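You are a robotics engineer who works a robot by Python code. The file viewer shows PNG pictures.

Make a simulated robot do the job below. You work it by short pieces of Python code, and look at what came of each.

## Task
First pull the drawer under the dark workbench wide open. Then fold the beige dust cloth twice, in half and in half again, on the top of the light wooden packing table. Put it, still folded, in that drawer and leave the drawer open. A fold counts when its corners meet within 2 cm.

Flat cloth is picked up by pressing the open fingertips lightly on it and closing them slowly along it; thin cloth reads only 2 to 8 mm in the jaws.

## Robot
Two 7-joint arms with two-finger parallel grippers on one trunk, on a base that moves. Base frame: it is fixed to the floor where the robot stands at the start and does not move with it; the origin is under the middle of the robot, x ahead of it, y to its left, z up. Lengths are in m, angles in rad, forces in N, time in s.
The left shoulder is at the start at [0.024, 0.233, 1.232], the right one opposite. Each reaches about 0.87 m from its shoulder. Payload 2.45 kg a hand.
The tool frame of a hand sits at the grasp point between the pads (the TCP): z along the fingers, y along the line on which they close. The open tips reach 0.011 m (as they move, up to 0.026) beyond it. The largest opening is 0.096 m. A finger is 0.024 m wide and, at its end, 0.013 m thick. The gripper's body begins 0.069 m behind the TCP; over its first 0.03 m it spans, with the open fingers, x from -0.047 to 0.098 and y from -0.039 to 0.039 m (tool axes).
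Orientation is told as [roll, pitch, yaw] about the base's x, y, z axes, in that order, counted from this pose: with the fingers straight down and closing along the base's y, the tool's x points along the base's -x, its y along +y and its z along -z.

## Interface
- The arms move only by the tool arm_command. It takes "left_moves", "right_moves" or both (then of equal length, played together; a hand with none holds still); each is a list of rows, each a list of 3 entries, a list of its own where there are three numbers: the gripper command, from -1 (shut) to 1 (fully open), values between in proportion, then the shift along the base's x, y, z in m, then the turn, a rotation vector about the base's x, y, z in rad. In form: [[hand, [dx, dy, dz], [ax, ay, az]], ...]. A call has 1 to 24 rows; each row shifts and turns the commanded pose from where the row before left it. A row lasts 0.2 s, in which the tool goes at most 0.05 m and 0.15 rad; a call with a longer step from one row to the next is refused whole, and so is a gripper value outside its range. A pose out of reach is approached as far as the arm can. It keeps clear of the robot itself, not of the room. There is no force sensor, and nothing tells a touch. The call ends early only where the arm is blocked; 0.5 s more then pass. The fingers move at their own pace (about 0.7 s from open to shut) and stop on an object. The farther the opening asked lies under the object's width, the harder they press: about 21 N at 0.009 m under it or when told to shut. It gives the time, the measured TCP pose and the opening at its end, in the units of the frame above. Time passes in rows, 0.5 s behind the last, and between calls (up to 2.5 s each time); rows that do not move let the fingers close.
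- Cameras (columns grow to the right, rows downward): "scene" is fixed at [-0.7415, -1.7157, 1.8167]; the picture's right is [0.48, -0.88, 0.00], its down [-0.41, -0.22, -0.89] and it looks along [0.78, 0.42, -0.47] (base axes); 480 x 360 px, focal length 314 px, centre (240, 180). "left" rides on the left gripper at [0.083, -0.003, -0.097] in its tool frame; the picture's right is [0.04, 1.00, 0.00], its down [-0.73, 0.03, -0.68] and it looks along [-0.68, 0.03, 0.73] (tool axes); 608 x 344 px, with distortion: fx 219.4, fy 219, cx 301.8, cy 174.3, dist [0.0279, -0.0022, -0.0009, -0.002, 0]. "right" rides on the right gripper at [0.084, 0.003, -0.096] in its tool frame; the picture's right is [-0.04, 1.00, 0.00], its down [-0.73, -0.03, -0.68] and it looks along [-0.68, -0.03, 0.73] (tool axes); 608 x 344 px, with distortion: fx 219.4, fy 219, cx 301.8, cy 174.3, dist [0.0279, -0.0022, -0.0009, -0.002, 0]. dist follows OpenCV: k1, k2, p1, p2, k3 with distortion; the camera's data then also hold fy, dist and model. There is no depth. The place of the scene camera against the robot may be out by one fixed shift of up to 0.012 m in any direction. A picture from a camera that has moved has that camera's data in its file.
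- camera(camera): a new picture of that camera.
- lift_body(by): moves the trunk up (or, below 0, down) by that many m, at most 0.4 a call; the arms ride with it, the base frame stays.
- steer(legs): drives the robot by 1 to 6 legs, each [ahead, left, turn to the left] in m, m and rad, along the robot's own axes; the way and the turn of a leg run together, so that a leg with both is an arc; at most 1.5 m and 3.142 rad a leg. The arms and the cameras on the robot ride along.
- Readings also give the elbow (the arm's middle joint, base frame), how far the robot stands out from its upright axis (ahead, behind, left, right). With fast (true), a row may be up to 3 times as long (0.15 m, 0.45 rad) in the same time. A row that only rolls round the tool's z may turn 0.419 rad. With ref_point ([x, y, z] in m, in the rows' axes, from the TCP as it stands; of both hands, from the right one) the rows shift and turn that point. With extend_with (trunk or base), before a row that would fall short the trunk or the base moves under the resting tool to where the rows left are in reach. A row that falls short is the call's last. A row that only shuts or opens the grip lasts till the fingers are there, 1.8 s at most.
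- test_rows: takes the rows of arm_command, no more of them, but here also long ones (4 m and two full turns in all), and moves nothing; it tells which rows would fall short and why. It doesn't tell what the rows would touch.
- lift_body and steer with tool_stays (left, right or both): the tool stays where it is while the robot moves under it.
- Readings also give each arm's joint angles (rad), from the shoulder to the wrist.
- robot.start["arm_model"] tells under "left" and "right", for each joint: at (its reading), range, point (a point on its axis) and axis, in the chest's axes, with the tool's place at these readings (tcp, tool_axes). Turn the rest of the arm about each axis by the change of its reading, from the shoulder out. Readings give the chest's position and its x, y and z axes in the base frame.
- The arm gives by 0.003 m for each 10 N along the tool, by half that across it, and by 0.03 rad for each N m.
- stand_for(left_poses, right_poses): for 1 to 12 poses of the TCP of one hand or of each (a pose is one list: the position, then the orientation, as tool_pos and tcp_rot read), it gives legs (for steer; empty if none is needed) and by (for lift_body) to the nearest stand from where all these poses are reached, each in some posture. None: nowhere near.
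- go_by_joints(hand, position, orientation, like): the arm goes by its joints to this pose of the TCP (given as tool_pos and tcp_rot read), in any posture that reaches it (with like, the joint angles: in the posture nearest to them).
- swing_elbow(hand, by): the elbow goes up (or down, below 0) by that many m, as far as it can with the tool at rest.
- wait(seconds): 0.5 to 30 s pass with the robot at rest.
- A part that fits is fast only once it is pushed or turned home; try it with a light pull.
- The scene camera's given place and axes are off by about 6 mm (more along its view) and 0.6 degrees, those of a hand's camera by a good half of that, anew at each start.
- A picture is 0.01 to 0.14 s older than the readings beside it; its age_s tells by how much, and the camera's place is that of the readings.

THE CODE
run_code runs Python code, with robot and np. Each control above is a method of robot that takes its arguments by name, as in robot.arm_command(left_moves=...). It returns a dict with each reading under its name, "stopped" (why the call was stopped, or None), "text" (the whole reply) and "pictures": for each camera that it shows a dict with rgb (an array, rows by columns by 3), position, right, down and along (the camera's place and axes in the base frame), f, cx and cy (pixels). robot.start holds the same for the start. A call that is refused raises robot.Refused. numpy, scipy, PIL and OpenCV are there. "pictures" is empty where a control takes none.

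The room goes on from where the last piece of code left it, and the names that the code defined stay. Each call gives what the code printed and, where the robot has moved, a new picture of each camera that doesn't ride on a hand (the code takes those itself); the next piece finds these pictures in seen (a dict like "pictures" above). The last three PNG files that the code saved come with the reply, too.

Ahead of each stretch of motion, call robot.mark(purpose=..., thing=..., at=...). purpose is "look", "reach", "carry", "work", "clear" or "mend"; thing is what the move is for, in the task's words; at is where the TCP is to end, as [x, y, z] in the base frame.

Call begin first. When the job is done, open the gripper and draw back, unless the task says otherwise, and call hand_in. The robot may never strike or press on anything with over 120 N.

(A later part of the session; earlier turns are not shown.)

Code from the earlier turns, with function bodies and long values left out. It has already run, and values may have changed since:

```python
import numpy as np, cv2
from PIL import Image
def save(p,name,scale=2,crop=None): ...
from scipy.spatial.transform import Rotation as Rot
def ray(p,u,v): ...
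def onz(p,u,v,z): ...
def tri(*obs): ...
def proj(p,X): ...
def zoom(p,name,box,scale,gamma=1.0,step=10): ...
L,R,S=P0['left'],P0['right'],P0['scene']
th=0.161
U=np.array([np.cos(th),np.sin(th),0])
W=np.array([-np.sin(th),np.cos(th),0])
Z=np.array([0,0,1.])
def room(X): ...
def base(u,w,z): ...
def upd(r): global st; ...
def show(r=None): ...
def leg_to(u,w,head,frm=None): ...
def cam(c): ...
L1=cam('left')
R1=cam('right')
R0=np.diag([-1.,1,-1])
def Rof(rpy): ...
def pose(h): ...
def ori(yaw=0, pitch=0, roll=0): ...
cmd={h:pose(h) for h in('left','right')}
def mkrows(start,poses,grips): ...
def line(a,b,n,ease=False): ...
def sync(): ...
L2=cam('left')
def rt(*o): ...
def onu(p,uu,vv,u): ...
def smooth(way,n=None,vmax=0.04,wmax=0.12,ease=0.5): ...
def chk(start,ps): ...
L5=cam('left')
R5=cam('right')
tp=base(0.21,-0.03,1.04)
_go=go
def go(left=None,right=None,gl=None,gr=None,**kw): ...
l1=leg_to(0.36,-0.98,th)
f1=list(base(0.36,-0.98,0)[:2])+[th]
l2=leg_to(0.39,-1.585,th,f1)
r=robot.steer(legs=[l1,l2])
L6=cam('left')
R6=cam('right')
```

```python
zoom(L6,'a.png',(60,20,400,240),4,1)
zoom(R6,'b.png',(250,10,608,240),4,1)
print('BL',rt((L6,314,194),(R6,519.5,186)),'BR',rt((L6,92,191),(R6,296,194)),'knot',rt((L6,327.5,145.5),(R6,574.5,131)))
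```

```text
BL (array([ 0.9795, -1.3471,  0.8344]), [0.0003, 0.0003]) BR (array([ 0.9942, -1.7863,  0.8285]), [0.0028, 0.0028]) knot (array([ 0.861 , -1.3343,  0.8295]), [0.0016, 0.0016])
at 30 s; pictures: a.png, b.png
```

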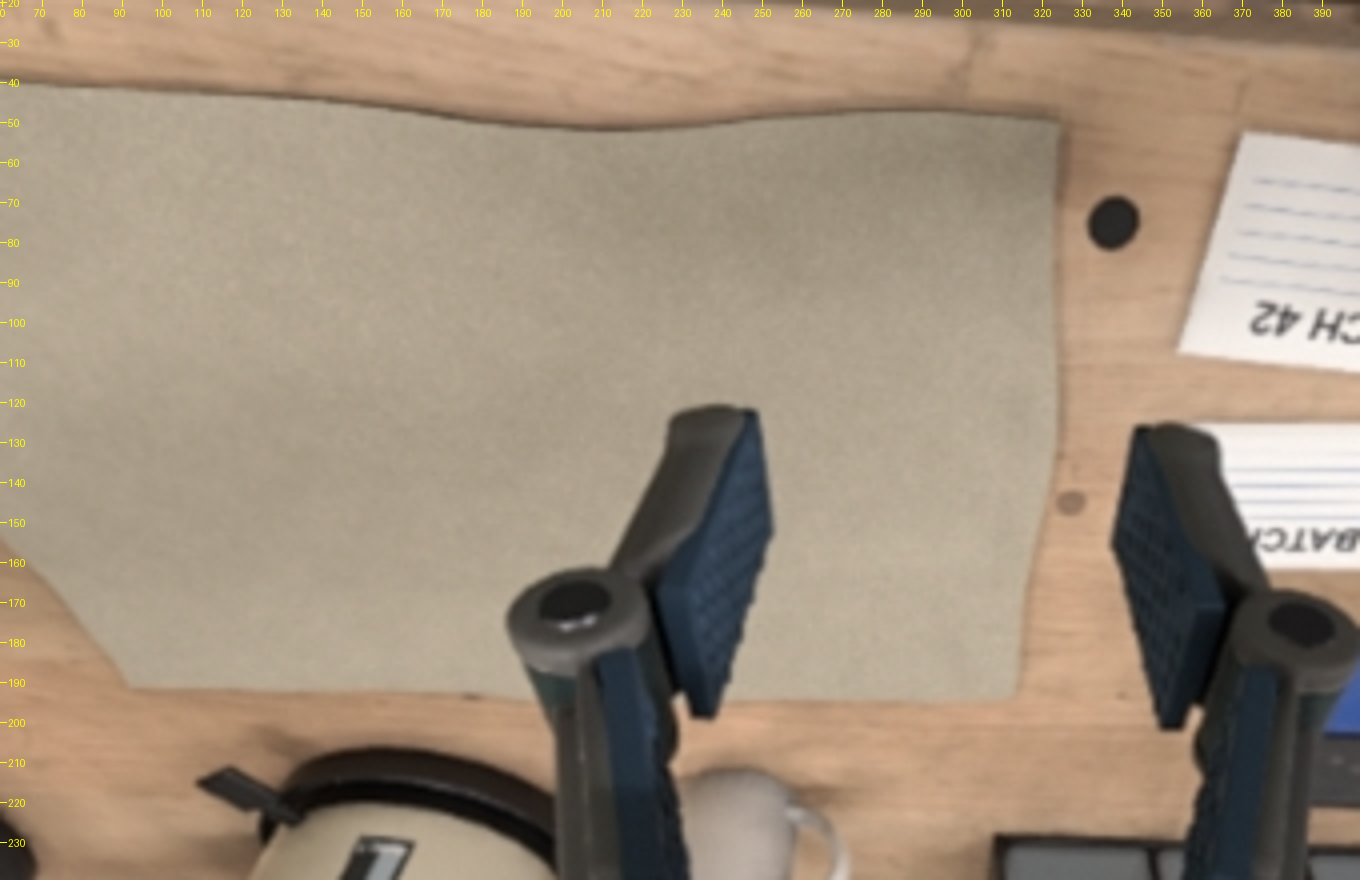

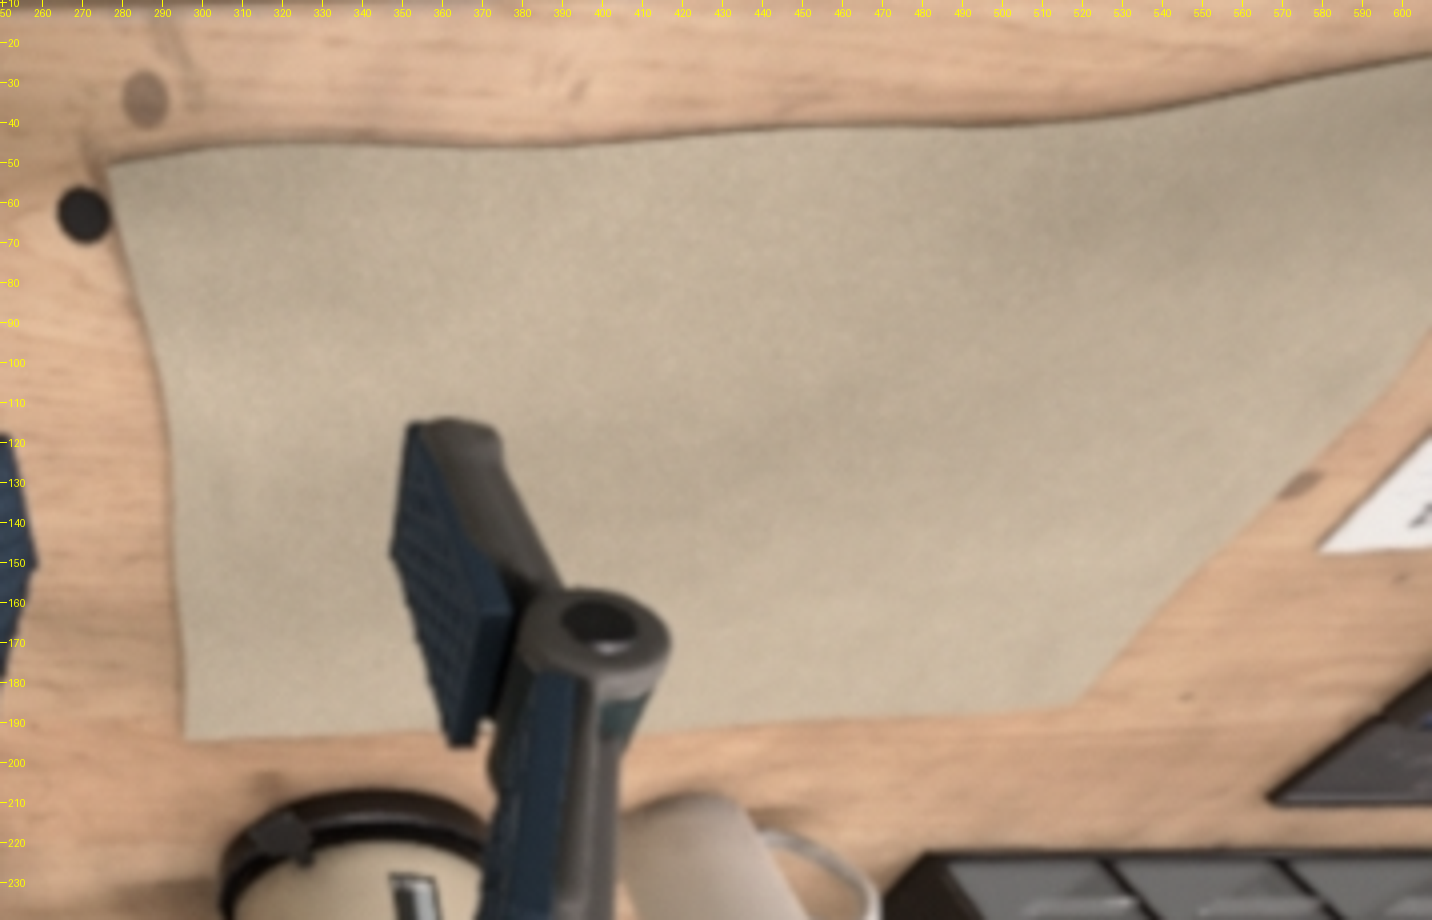

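```python
from scipy.optimize import least_squares
# camera in tool frame (nominal), from the current readings
def toolR(Rr): return Rr.as_matrix()@R0
CT={}
for h,p in(('left',L6),('right',R6)):
    tp,Rr=pose(h);M=toolR(Rr)
    CT[h]=dict(p); CT[h].update(position=M.T@(p['position']-tp),right=M.T@p['right'],down=M.T@p['down'],along=M.T@p['along'])
    print(h,CT[h]['position'],CT[h]['along'])
def fix(p,x):
    A=np.stack([p['right'],p['down'],p['along']],1);B=A@Rot.from_rotvec(x[3:6]).as_matrix()
    q=dict(p);q.update(position=p['position']+A@x[:3],right=B[:,0],down=B[:,1],along=B[:,2]);return q
V={'L':(L,0),'L1':(L1,0),'L2':(L2,0),'L6':(L6,0),'R':(R,1),'R6':(R6,1),'R1':(R1,1)}
pts=[
 ('knob',[('L',168.5,112.5),('R',374,122),('L1',280,185),('L2',299.7,110)],0),
 ('TL',[('L',293,138.5),('R',481.5,132.5),('L1',376,221),('L2',461,181.5),('R1',512,194.5)],0),
 ('BL',[('L',294,101),('L1',364,179.5),('L2',467,78)],0),
 ('BR',[('L',48,123),('R',271,137),('L2',48.5,53.5)],0),
 ('TR',[('R',266,164),('L2',52.5,170.5),('R1',333.5,194.5)],0),
 ('cBL',[('L6',313.7,194),('R6',518.5,186)],0),
 ('cBR',[('L6',91.5,191),('R6',295.7,194.3)],0),
 ('knot',[('L6',327.2,145),('R6',574.5,130.7)],1),
 ('dot',[('L6',340,193.3),('R6',546,183.5)],1),
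 ('cab',[('L6',308.5,228.5),('R6',481,223)],1)]
fing=[(0,0.0575,[(248.5,122),(343.5,126),(253,152.5),(337.5,156),(238.5,198.5),(349.5,201.5)]),(1,0.0572,[(250.5,118.5),(352,115.5),(258.5,151),(347,147.5),(245,198),(361.5,196)])]
def res(x):
    c=[x[:6],x[6:12]];zt,hw,ztip,zb=x[12:16];X=x[16:].reshape(-1,3);r=[]
    for k in c: r+=list(k[:3]/0.002)+list(k[3:]/0.006)
    for (n,obs,flat),Xi in zip(pts,X):
        for v,uu,vv in obs:
            r+=list((proj(fix(V[v][0],c[V[v][1]]),Xi)[0]-[uu,vv])/1.0)
        if flat: r.append((Xi[2]-zt)/0.0005)
    r.append((X[0]@W+0.0984)/0.001)
    for k,gap,o in fing:
        q=fix(CT[['left','right'][k]],c[k]);g=gap/2
        F=[[hw,-g,ztip],[hw,g,ztip],[-hw,-g,ztip],[-hw,g,ztip],[-hw,-g,zb],[-hw,g,zb]]
        r+=list(((proj(q,F)-np.array(o))/0.7).ravel())
    r.append((hw-0.012)/0.001);r.append((ztip-0.022)/0.003)
    return np.array(r)
X0=np.array([tri(*[(V[v][0],a_,b_) for v,a_,b_ in obs])[0] for n,obs,f in pts])
sol=least_squares(res,np.r_[np.zeros(12),0.83,0.012,0.022,-0.017,X0.ravel()],loss='soft_l1')
print(sol.x[:6],sol.x[6:12],sol.x[12:16]);print(np.round(sol.fun,1))
for (n,_,_),Xi in zip(pts,sol.x[16:].reshape(-1,3)): print(n,room(Xi))
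CAL={'left':sol.x[:6],'right':sol.x[6:12]}
def top(p,z,u0=0.68,u1=1.08,w0=-1.88,w1=-1.26,s=2000,grid=0.05,gamma=1):
    from PIL import ImageDraw
    us=u1-(np.arange(int((u1-u0)*s))+.5)/s; ws=w1-(np.arange(int((w1-w0)*s))+.5)/s
    UU,WW=np.meshgrid(us,ws,indexing='ij');X=UU[...,None]*U+WW[...,None]*W+z*Z
    X=X.reshape(-1,3)-p['position'];c=np.stack([X@p['right'],X@p['down'],X@p['along']],1)
    x,y=c[:,0]/c[:,2],c[:,1]/c[:,2];k=p.get('dist',np.zeros(5));r2=x*x+y*y;rad=1+k[0]*r2+k[1]*r2*r2
    xd=x*rad+2*k[2]*x*y+k[3]*(r2+2*x*x);yd=y*rad+k[2]*(r2+2*y*y)+2*k[3]*x*y
    mu=p['f']*xd+p['cx'];mv=p.get('fy',p['f'])*yd+p['cy'];mu[(c[:,2]<0.01)|(r2>5)]=-10
    a=cv2.remap(np.asarray(p['rgb']).astype(np.uint8),mu.reshape(UU.shape).astype(np.float32),mv.reshape(UU.shape).astype(np.float32),cv2.INTER_CUBIC)
    a=((a/255.)**gamma*255).astype(np.uint8)
    im=Image.fromarray(a);d=ImageDraw.Draw(im,'RGBA')
    for u in np.arange(np.ceil(u0/grid)*grid,u1,grid):
        y=(u1-u)*s;d.line([0,y,im.width,y],fill=(0,255,255,60));d.text((2,y),'%.2f'%u,fill=(255,0,0))
    for w in np.arange(np.ceil(w0/grid)*grid,w1,grid):
        x=(w1-w)*s;d.line([x,0,x,im.height],fill=(0,255,255,60));d.text((x+2,2),'%.2f'%w,fill=(255,0,0))
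    return im
ZT=sol.x[12]
L6c,R6c=fix(L6,CAL['left']),fix(R6,CAL['right'])
top(L6c,ZT).save('a.png');top(R6c,ZT).save('b.png')
```

```text
left [ 0.0822 -0.0025 -0.0958] [-0.6783  0.0274  0.7343]
right [ 0.0824  0.0023 -0.0962] [-0.6792 -0.025   0.7336]
[ 0.0014  0.0048 -0.0002 -0.0003  0.0104 -0.0001] [ 0.0001  0.0061  0.0077 -0.007   0.0052 -0.0034] [ 0.8253  0.0112  0.0181 -0.0223]
[ 0.7  2.4 -0.1 -0.1  1.7 -0.   0.   3.1  3.9 -1.2  0.9 -0.6  0.5 -0.3
  0.   0.6  0.4 -1.3  0.1  0.4  0.1 -0.3  0.1  1.1 -0.1 -0.4  0.1  0.2
 -0.3 -0.1  0.3  0.  -1.3 -0.2  0.2  0.2  0.8  0.3  0.4 -0.5 -0.5  0.4
  0.5  0.9 -0.5 -0.5  1.4  1.1 -0.   0.4 -0.  -0.4  0.  -0.1  0.   0.2
 -0.1  0.2  0.  -0.1 -0.  -0.1  0.4  0.1 -0.3 -0.   0.2  0.3 -0.2 -0.5
  0.1 -0.9 -0.5  0.5  0.7 -0.  -1.1  0.1  0.9 -1.   2.5  0.5 -2.4 -0.3
  0.2 -0.1 -0.1 -0.2 -1.4 -1.2  0.7  0.3  1.4  1.  -2.1 -0.1 -0.8 -1.3]
knob [ 0.4795 -0.0993  0.6463]
TL [0.4986 0.054  0.7017]
BL [0.4999 0.0537 0.6067]
BR [ 0.4951 -0.3025  0.6081]
TR [ 0.4943 -0.3016  0.7018]
cBL [ 0.9932 -1.3402  0.8302]
cBR [ 1.0057 -1.7848  0.8276]
knot [ 0.8709 -1.3279  0.8253]
dot [ 0.9938 -1.2842  0.8253]
cab [ 1.128  -1.3401  0.8253]
at 30 s; pictures: a.png, b.png
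```

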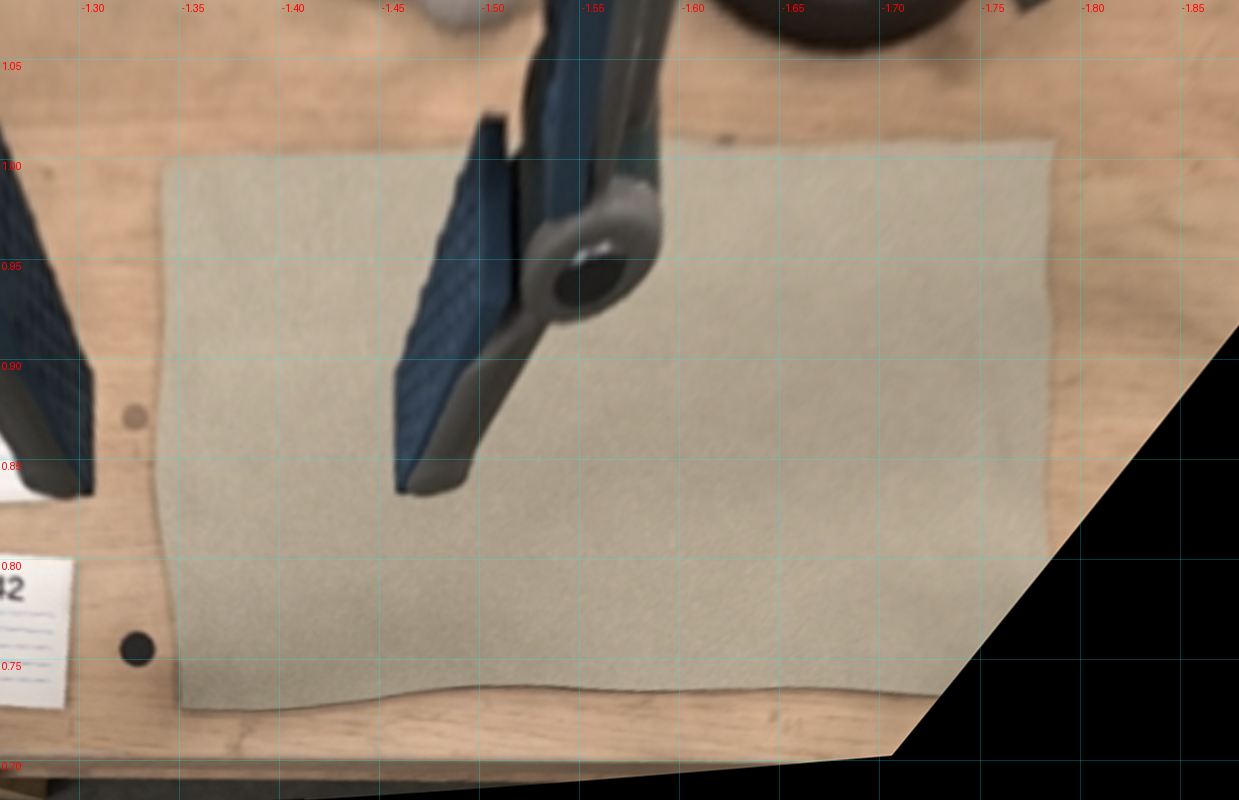

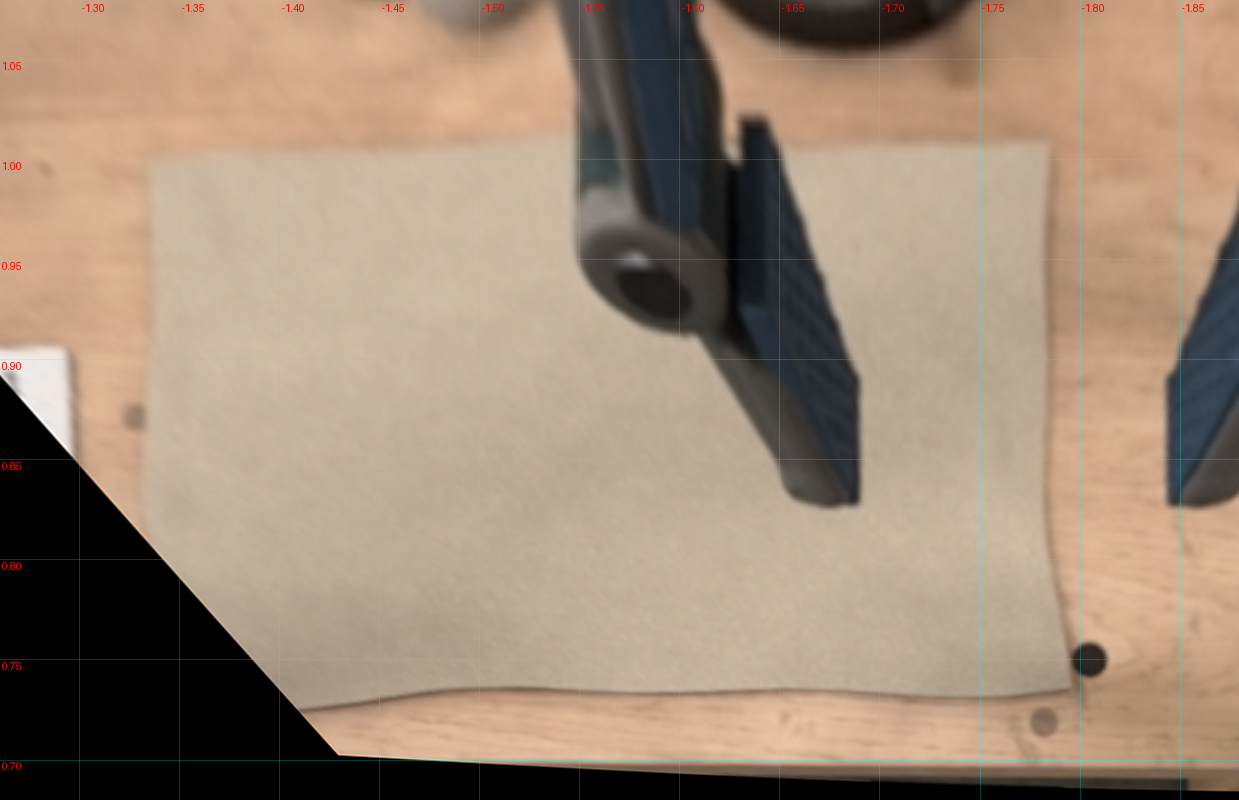

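```python
for name,q in(('nom',CT['left']),('cal',fix(CT['left'],CAL['left']))):
    print(name)
    dat=[(0.0255,(241,166.5),(349.5,170.3),(275.5,120),(317,122)),(0.0575,(203,169.7),(385,175.7),(248.5,122),(343.5,126)),(0.0648,(194,172),(394,178.5),(243,123),(349.5,127.5)),(0.0956,(144.5,189),(438,197),(212.5,131.5),(379.5,139))]
    for xs in(0.011,0.013):
      out=[]
      for gp,*px in dat:
        o=[]
        for uu,vv in px:
            a_,d_=ray(q,uu,vv);X=a_+d_*(xs-a_[0])/d_[0];o.append(X[1:])
        out.append([gp,(o[1][0]-o[0][0]),(o[0][1]+o[1][1])/2,(o[3][0]-o[2][0]),(o[2][1]+o[3][1])/2])
      print(xs);print(np.array(out))
```

```text
nom
0.011
[[ 0.0255  0.0532 -0.0146  0.0268  0.0319]
 [ 0.0575  0.0871 -0.0178  0.0601  0.028 ]
 [ 0.0648  0.0944 -0.0196  0.0668  0.0265]
 [ 0.0956  0.1267 -0.0309  0.0981  0.0149]]
0.013
[[ 0.0255  0.0517 -0.0169  0.026   0.0283]
 [ 0.0575  0.0847 -0.02    0.0584  0.0245]
 [ 0.0648  0.0918 -0.0217  0.0649  0.023 ]
 [ 0.0956  0.1231 -0.0327  0.0954  0.0118]]
cal
0.011
[[ 0.0255  0.0507 -0.0219  0.0255  0.0224]
 [ 0.0575  0.083  -0.0249  0.0572  0.0187]
 [ 0.0648  0.09   -0.0266  0.0636  0.0172]
 [ 0.0956  0.1207 -0.0374  0.0935  0.0062]]
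0.013
[[ 0.0255  0.0492 -0.0242  0.0248  0.0188]
 [ 0.0575  0.0805 -0.0271  0.0555  0.0152]
 [ 0.0648  0.0873 -0.0288  0.0617  0.0138]
 [ 0.0956  0.1171 -0.0392  0.0907  0.0031]]
at 30 s; pictures: none, as the robot has not moved
```

```python
def ext(g): return 0.0263-(0.052-np.sqrt(0.052**2-(g/2-0.011)**2))
def res2(x):
    r=res(x);r[-1]=(x[14]-0.0228)/0.0003;return r
sol=least_squares(res2,sol.x,loss='soft_l1')
print(sol.x[:6],sol.x[6:12],sol.x[12:16]);print(np.round(sol.fun,1))
for (n,_,_),Xi in zip(pts,sol.x[16:].reshape(-1,3)): print(n,room(Xi))
CAL={'left':sol.x[:6],'right':sol.x[6:12]};ZT=sol.x[12]
L6c,R6c=fix(L6,CAL['left']),fix(R6,CAL['right'])
zc=ZT+0.002
C={'FL':room(onz(L6c,324.7,49.3,zc)),'BL':room(onz(L6c,313.7,194,zc)),'BR':room(onz(R6c,295.7,194.3,zc)),'FR':room(onz(R6c,276.3,50.5,zc))};print(C)
cy=0.026
OL=ori(yaw=-np.pi/2+cy);OR=ori(yaw=np.pi/2+cy)
def tiltw(R_,ang): return Rot.from_rotvec(W*ang)*R_   # ang<0: fingers point forward
hl=(base(C['BL'][0]-0.026,C['BL'][1]-0.018,ZT+0.07),OL);hr=(base(C['BR'][0]-0.026,C['BR'][1]+0.018,ZT+0.07),OR)
pl=smooth([cmd['left'],(hl[0]-0.06*U+0.05*Z,ori(yaw=-1.2)),hl],n=16);pr=smooth([cmd['right'],(hr[0]-0.06*U+0.05*Z,ori(yaw=1.25)),hr],n=16)
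print(chk(cmd['left'],pl),chk(cmd['right'],pr))
el=[(hl[0]-0.045*Z,OL),(hl[0]-0.13*U+0.03*Z,tiltw(OL,-0.35)),(hl[0]-0.26*U-0.04*Z,tiltw(OL,-0.7))]
er=[(hr[0]-0.045*Z,OR),(hr[0]-0.13*U+0.03*Z,tiltw(OR,-0.35)),(hr[0]-0.26*U-0.04*Z,tiltw(OR,-0.7))]
print(robot.test_rows(left_moves=mkrows(cmd['left'],pl+el,[0]*19),right_moves=mkrows(cmd['right'],pr+er,[0]*19))['text'])
```

```text
[ 0.0014  0.0014  0.0014 -0.0048  0.0111 -0.0012] [-0.0001  0.0028  0.0105 -0.0106  0.0064 -0.0028] [ 0.8226  0.0113  0.0226 -0.0181]
[ 0.7  0.7  0.7 -0.8  1.8 -0.2 -0.   1.4  5.2 -1.8  1.1 -0.5  0.2 -0.1
  0.1  0.6  0.3 -1.2  0.2  0.2 -0.2  0.3  0.1  1.1 -0.6 -0.4  1.1  0.1
 -0.6 -0.2 -0.2  0.7 -1.9  0.1  0.7 -0.1  1.1  0.4  1.  -0.4 -0.8  0.4
  0.9  1.4 -0.6 -0.5  1.7  1.4 -0.   0.4 -0.  -0.4  0.  -0.4  0.   0.4
 -0.2  0.2  0.1 -0.1 -0.1 -0.1  0.4  0.1 -0.3 -0.   0.3  0.2 -0.3 -0.5
  0.1 -0.8  0.3  0.6 -0.   0.2 -0.4 -0.1  0.1 -1.   3.5  0.2 -3.5 -0.5
  0.4 -0.4 -0.3 -0.5 -1.2 -1.2  0.4  0.2  1.8  1.4 -2.3  0.2 -0.7 -0.7]
knob [ 0.4794 -0.0992  0.6441]
TL [0.4987 0.0538 0.699 ]
BL [0.5005 0.0529 0.6045]
BR [ 0.495  -0.3005  0.6068]
TR [ 0.4952 -0.3007  0.6994]
cBL [ 0.9937 -1.3399  0.8277]
cBR [ 1.0057 -1.7844  0.8255]
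knot [ 0.8711 -1.3279  0.8226]
dot [ 0.9943 -1.2836  0.8226]
cab [ 1.1294 -1.3392  0.8226]
{'FL': array([ 0.7243, -1.351 ,  0.8246]), 'BL': array([ 0.9958, -1.3395,  0.8246]), 'BR': array([ 1.0056, -1.7844,  0.8246]), 'FR': array([ 0.7349, -1.7949,  0.8246])}
(16, np.float64(0.022389714193419688), np.float64(0.12101117702934945)) (16, np.float64(0.023012614596042646), np.float64(0.1242044689385432))
every row is in reach
at 30 s; pictures: scene
```

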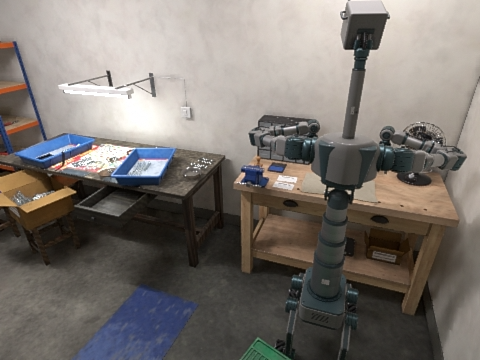

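```python
def gcmd(g): return 2*g/0.096-1
robot.mark(purpose='reach',thing='far corners of the beige dust cloth',at=list(hr[0]-0.045*Z))
r=go(left=pl,right=pr,gl=np.linspace(0.18,gcmd(0.05),16),gr=np.linspace(0.18,gcmd(0.05),16))
L7=cam('left');R7=cam('right');save(L7,'l.png');save(R7,'r.png')
```

```text
left err room [ 0.0018 -0.0016 -0.0012] roterr [ 0.0029 -0.0045 -0.0032]
right err room [0.0001 0.0013 0.0003] roterr [0.0001 0.0051 0.0002]
stopped: None
t 34.9 base [0.6377, -1.4881, 0.174] room [ 0.3909 -1.5711] chest [0.6478, -1.4905, 1.232] out [0.641, 0.296, 0.463, 0.452]
left room [ 0.9716 -1.359   0.8914] rot [0.005, 0.002, -1.387] gap 0.0499 q [1.269, 0.559, -1.417, 1.267, 1.309, -1.468, -0.857] elb [ 0.7026 -1.1803  1.141 ]
right room [ 0.9796 -1.7652  0.8929] rot [0.005, -0.001, 1.758] gap 0.0499 q [1.264, 0.52, -1.393, 1.227, 1.3, -1.485, -0.89] elb [ 0.7164 -1.9461  1.1415]
at 35 s; pictures: scene, l.png, r.png
```

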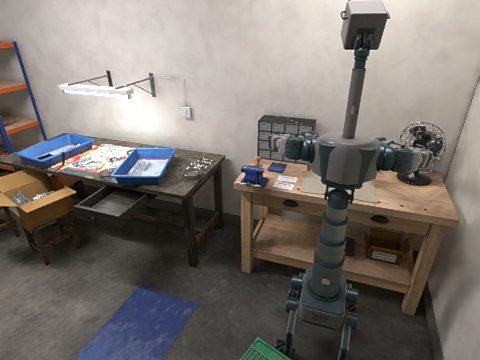

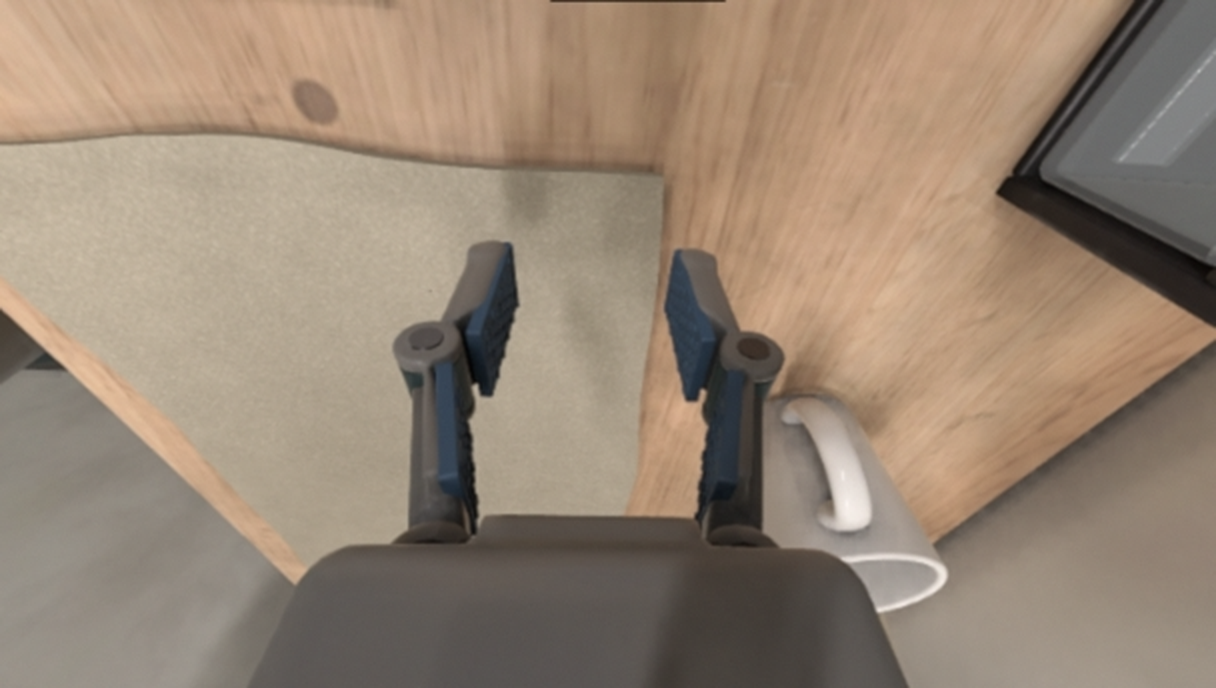

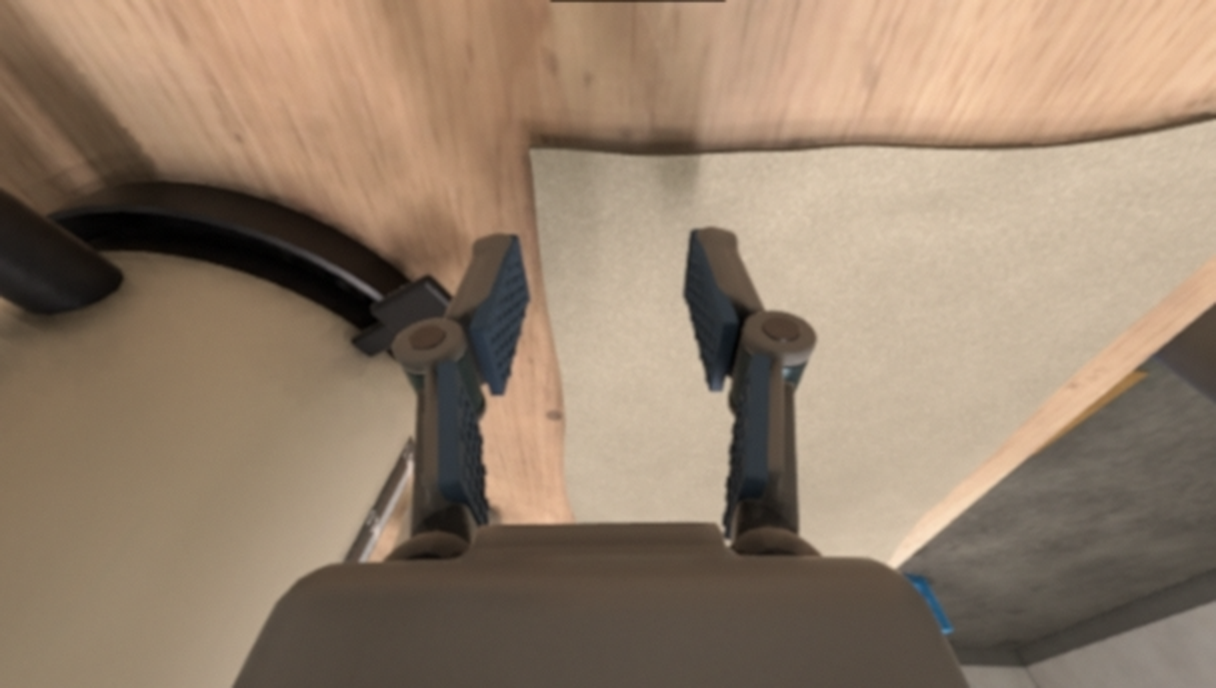

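```python
zoom(L7,'a.png',(130,20,520,130),3,1);zoom(R7,'b.png',(230,40,400,220),6,1)
V.update({'L7':(L7,0),'R7':(R7,1)})
pts[5][1].append(('L7',331.3,88));pts[6][1].append(('R7',265,74.7));pts[7][1].append(('L7',157.3,50.7));pts[8][1].append(('L7',391,42));pts[9][1].append(('L7',498.5,96))
pts.append(('k2',[('L6',177,193.5),('R7',276.7,207.3)],1))
x0=np.r_[sol.x,base(1.01,-1.62,0.823)]
sol=least_squares(res2,x0,loss='soft_l1')
print(sol.x[:6],sol.x[6:12],sol.x[12:16]);print(np.round(sol.fun,1))
for (n,_,_),Xi in zip(pts,sol.x[16:].reshape(-1,3)): print(n,room(Xi))
```

```text
[ 0.002   0.0019  0.0013 -0.0016  0.0064 -0.0017] [ 0.0005  0.003   0.0103 -0.0095  0.0017 -0.0023] [ 0.8188  0.0113  0.0226 -0.0182]
[  1.    0.9   0.7  -0.3   1.1  -0.3   0.2   1.5   5.1  -1.6   0.3  -0.4
   0.5  -0.1   0.6   0.3   0.6  -1.1  -0.1   0.3  -0.6   0.5   0.3   1.
  -0.6  -0.1   0.7  -0.4   0.3  -0.3  -0.3   0.9  -1.5   0.3   0.9  -0.2
   2.3   0.5   1.2  -0.5  -1.1   0.5   1.    1.6  -0.6  -0.6   1.9   1.5
   0.4   0.3   0.   -0.9   0.1   0.2  -0.2  -0.7  -0.4  -0.   -0.2   0.2
   1.    0.4   0.   -0.5   0.1   0.3  -0.  -13.5  10.1 -24.8  10.8  -0.8
  -1.1   0.1   0.4  -0.6  -0.3  -1.6   0.2   0.2   0.2  -0.9  -0.7  -0.4
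   1.   -0.2  -1.3   0.4   0.7   0.    0.2  -0.1   0.1   0.3  -0.9   3.3
   0.2  -3.6  -0.3   0.6  -0.3  -0.4  -0.7  -0.9  -1.2   0.5   0.    1.8
   1.4  -2.5   0.2  -0.7  -0.8]
knob [ 0.4785 -0.0997  0.6442]
TL [0.4989 0.0527 0.6983]
BL [0.4998 0.0519 0.6046]
BR [ 0.4941 -0.3014  0.6067]
TR [ 0.4951 -0.302   0.6994]
cBL [ 0.995  -1.3402  0.8248]
cBR [ 1.0039 -1.7869  0.8255]
knot [ 0.8731 -1.3264  0.8188]
dot [ 1.0304 -1.3087  0.8189]
cab [ 1.1288 -1.3409  0.8189]
k2 [ 1.0111 -1.6299  0.8187]
at 35 s; pictures: a.png, b.png
```

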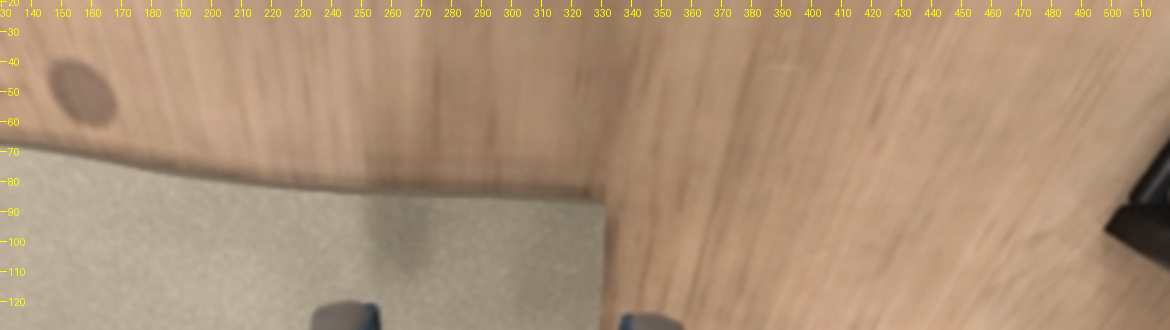

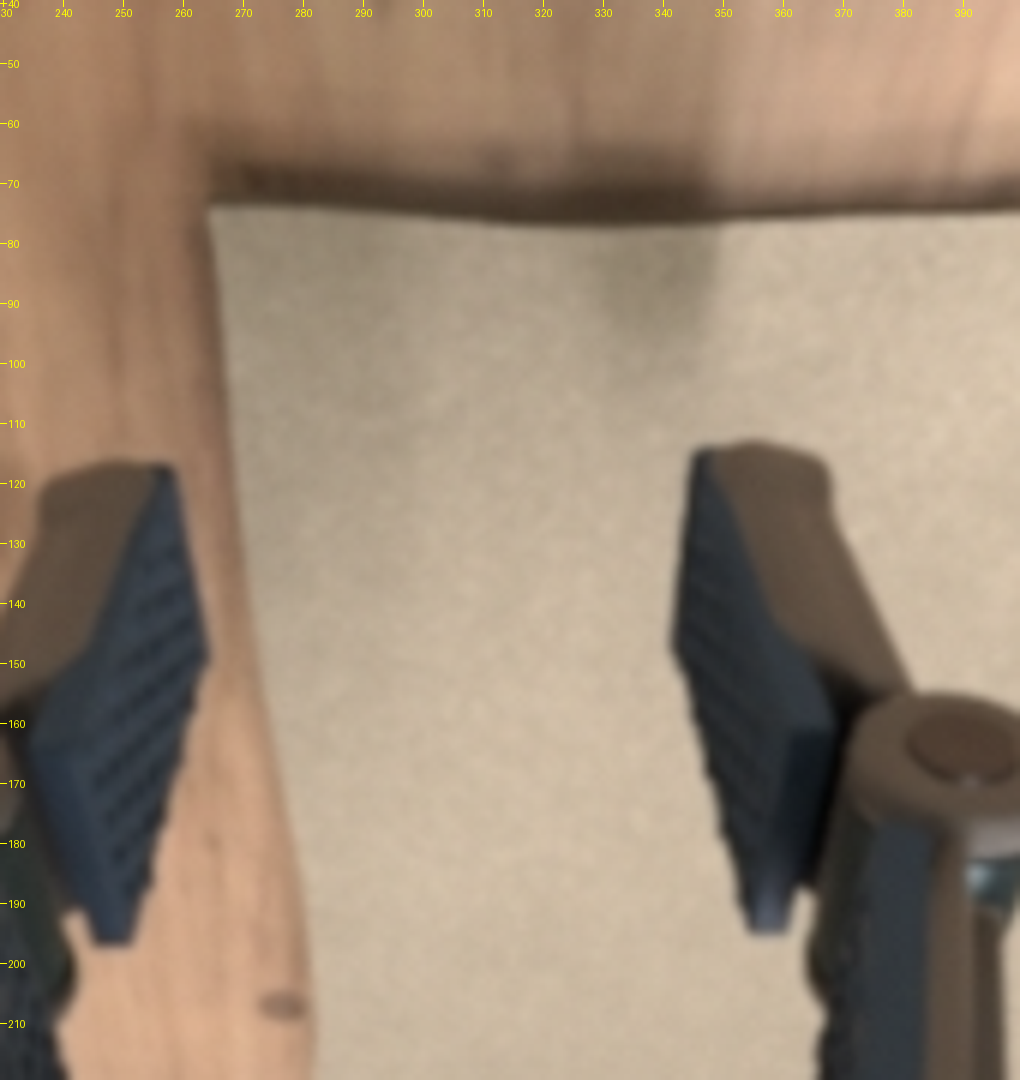

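```python
pts[8][1].pop()
sol=least_squares(res2,sol.x,loss='soft_l1')
print(sol.x[:6],sol.x[6:12],sol.x[12:16])
for (n,_,_),Xi in zip(pts,sol.x[16:].reshape(-1,3)):
    if Xi[2]>0.8: print(n,room(Xi))
CAL={'left':sol.x[:6],'right':sol.x[6:12]};ZT=sol.x[12]
BL=room(sol.x[16:].reshape(-1,3)[5]);BR=room(sol.x[16:].reshape(-1,3)[6])
def shot(h): return fix(cam(h),CAL[h])
gl_=(base(BL[0]-0.029,BL[1]-0.019,0.8455),OL);gr_=(base(BR[0]-0.030,BR[1]+0.019,0.8455),OR)
def land(a,b,fr=(0.35,0.65,0.85,0.95,1.0)):
    rv=(b[1]*a[1].inv()).as_rotvec();out=[]
    for t in fr:
        t2=min(1,t*1.3);p=a[0]+(b[0]-a[0])*np.array([t2,t2,t]);out.append((p,Rot.from_rotvec(rv*t2)*a[1]))
    return out
r=go(left=land(cmd['left'],gl_),right=land(cmd['right'],gr_),gl=gcmd(0.05),gr=gcmd(0.05))
L8=shot('left');R8=shot('right');zoom(L8,'l.png',(180,60,420,220),5);zoom(R8,'r.png',(180,60,420,220),5)
```

```text
[ 0.0018  0.0022  0.0012  0.0004  0.008  -0.0016] [ 0.0005  0.0032  0.0103 -0.0081  0.0021 -0.0041] [ 0.8184  0.0113  0.0225 -0.0183]
cBL [ 0.995  -1.34    0.8246]
cBR [ 1.0041 -1.7866  0.8247]
knot [ 0.8728 -1.3264  0.8184]
dot [ 0.9961 -1.2831  0.8184]
cab [ 1.1294 -1.3407  0.8185]
k2 [ 1.011  -1.6294  0.8183]
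left err room [0.0014 0.0011 0.0035] roterr [ 0.0006 -0.0029 -0.0032]
right err room [0.001  0.0007 0.0014] roterr [0.0004 0.0031 0.0002]
stopped: None
t 36.3 base [0.6378, -1.4881, 0.174] room [ 0.391  -1.5711] chest [0.6466, -1.4899, 1.233] out [0.635, 0.296, 0.454, 0.446]
left room [ 0.9674 -1.3579  0.849 ] rot [0.003, 0.0, -1.387] gap 0.0499 q [1.203, 0.532, -1.428, 1.208, 1.272, -1.396, -0.881] elb [ 0.6992 -1.1895  1.1209]
right room [ 0.9752 -1.7669  0.8469] rot [0.003, -0.001, 1.758] gap 0.0499 q [1.194, 0.504, -1.405, 1.182, 1.26, -1.41, -0.909] elb [ 0.7121 -1.9385  1.1163]
at 36 s; pictures: scene, l.png, r.png
```

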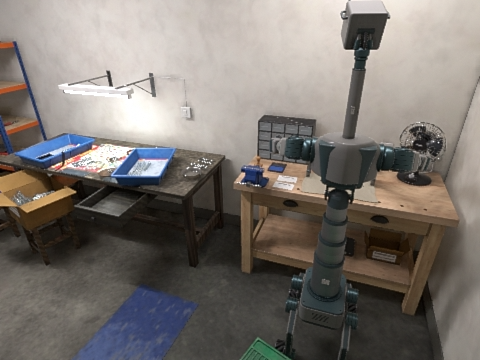

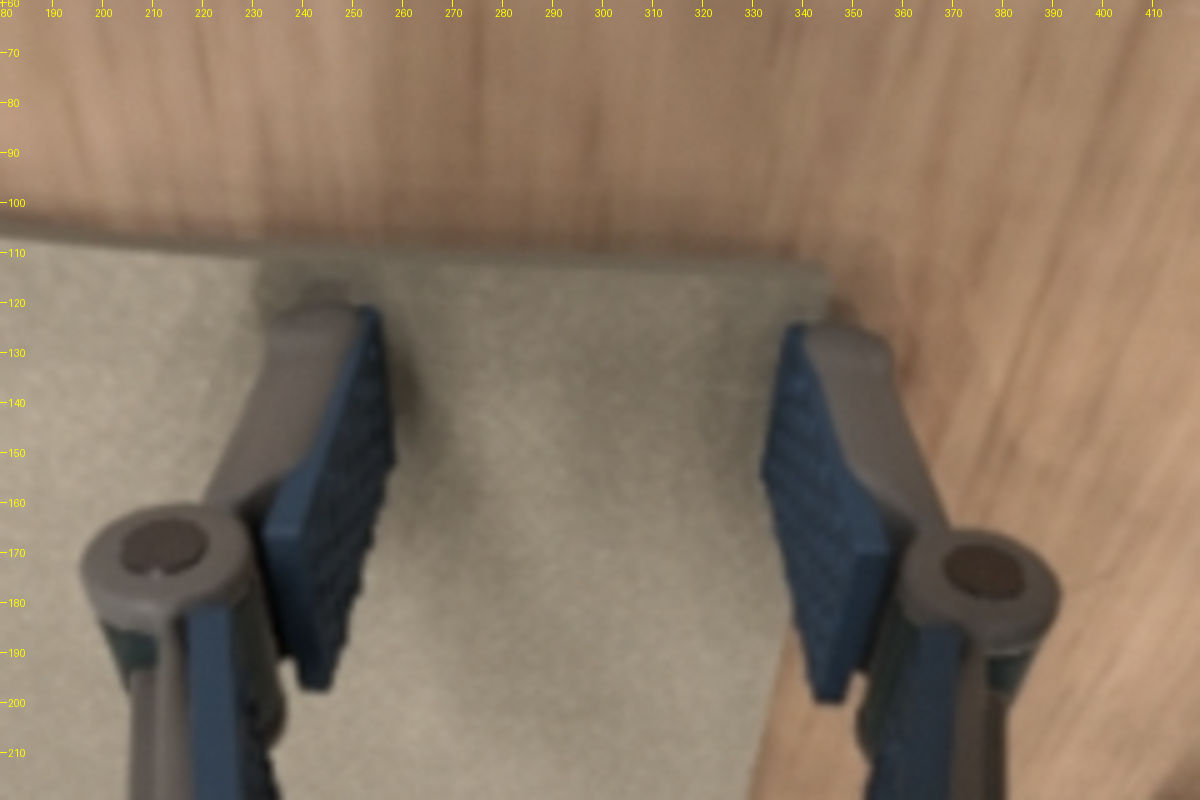

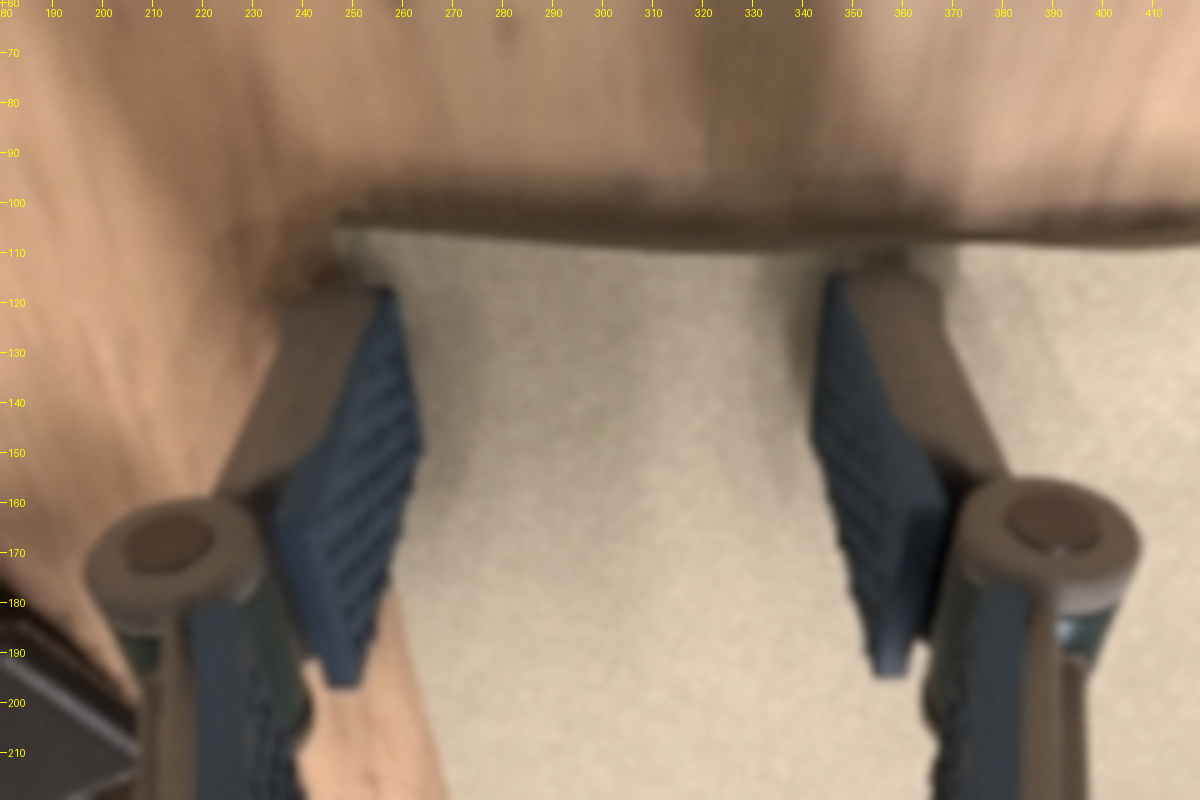

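```python
gs=[gcmd(g) for g in np.linspace(0.045,0,10)]+[-1]
pl=[(gl_[0]+0.0005*Z*min(i,2),OL) for i in range(11)];pr=[(gr_[0],OR)]*11
r=go(left=pl,right=pr,gl=gs,gr=gs)
L9=shot('left');R9=shot('right');zoom(L9,'l.png',(180,60,420,220),5);zoom(R9,'r.png',(180,60,420,220),5)
```

```text
left err room [0.0001 0.0008 0.0036] roterr [-0.0014  0.0018  0.0018]
right err room [0.001  0.0005 0.003 ] roterr [0.0034 0.0037 0.0052]
stopped: None
t 45.3 base [0.6377, -1.4881, 0.174] room [ 0.3909 -1.5711] chest [0.6463, -1.4899, 1.2329] out [0.635, 0.296, 0.454, 0.446]
left room [ 0.9661 -1.3582  0.8501] rot [-0.002, -0.001, -1.382] gap 0.007 q [1.204, 0.531, -1.424, 1.206, 1.276, -1.401, -0.881] elb [ 0.6988 -1.1889  1.1209]
right room [ 0.9751 -1.7671  0.8485] rot [0.003, -0.004, 1.763] gap 0.0048 q [1.194, 0.504, -1.401, 1.182, 1.262, -1.412, -0.918] elb [ 0.7121 -1.9385  1.1163]
at 45 s; pictures: scene, l.png, r.png
```

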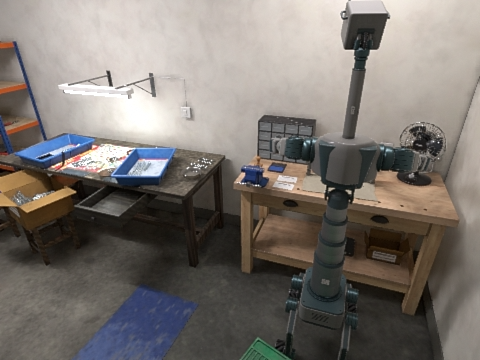

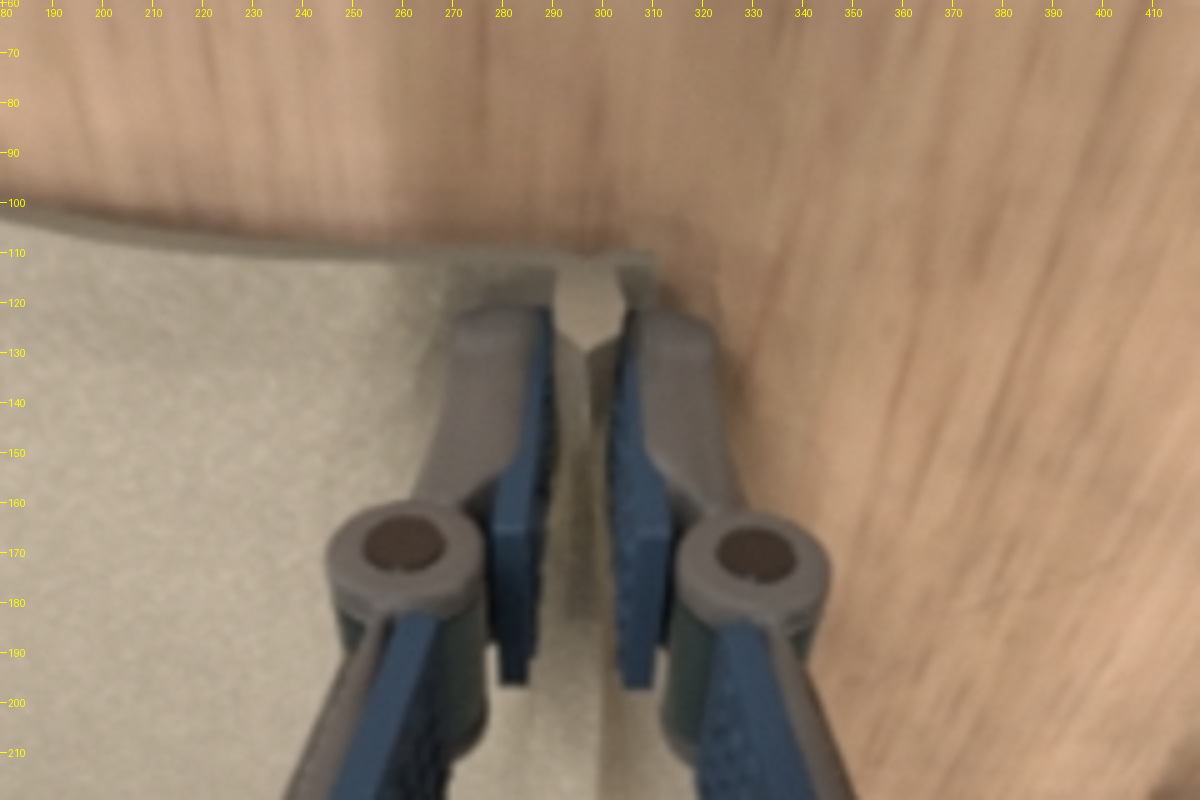

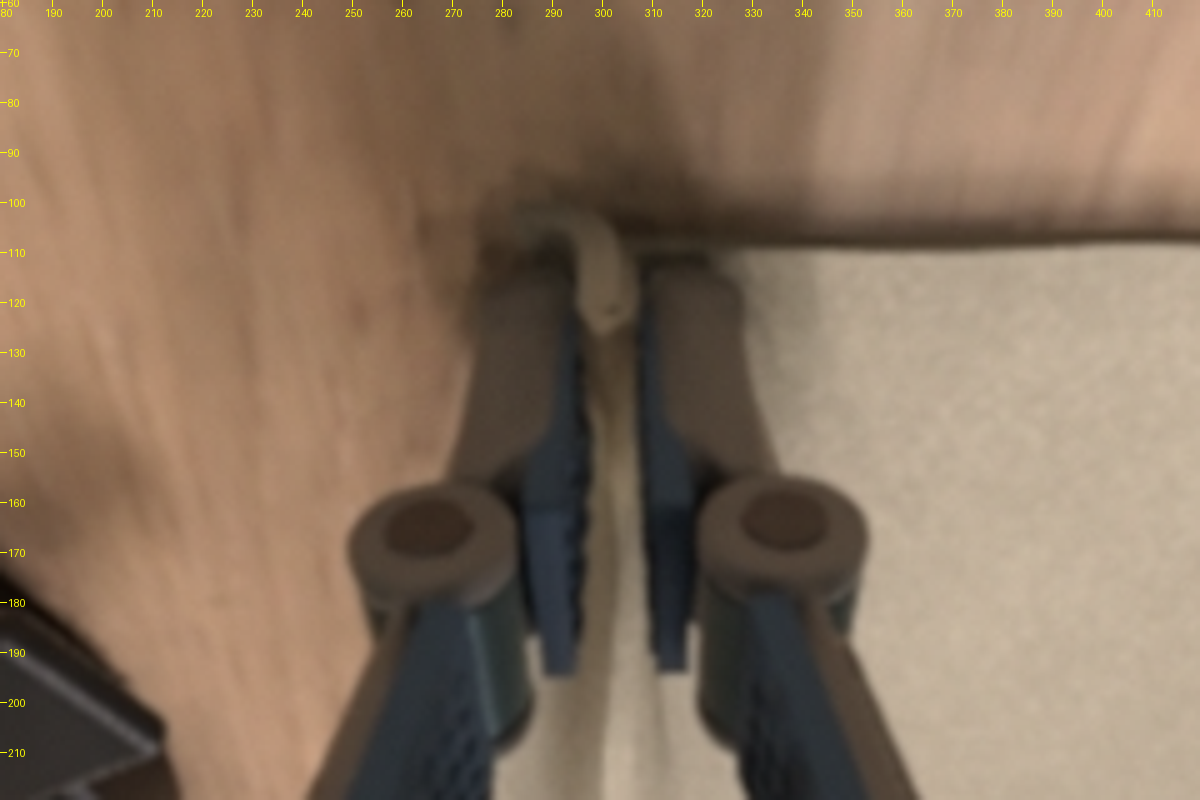

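```python
save(L9,'l.png');
a=top(L9,0.8245,s=1300);b=top(R9,0.8245,s=1300)
im=Image.new('RGB',(a.width*2,a.height));im.paste(a,(0,0));im.paste(b,(a.width,0));im.save('a.png')
save(R9,'r.png')
```

```text
at 45 s; pictures: l.png, a.png, r.png
```

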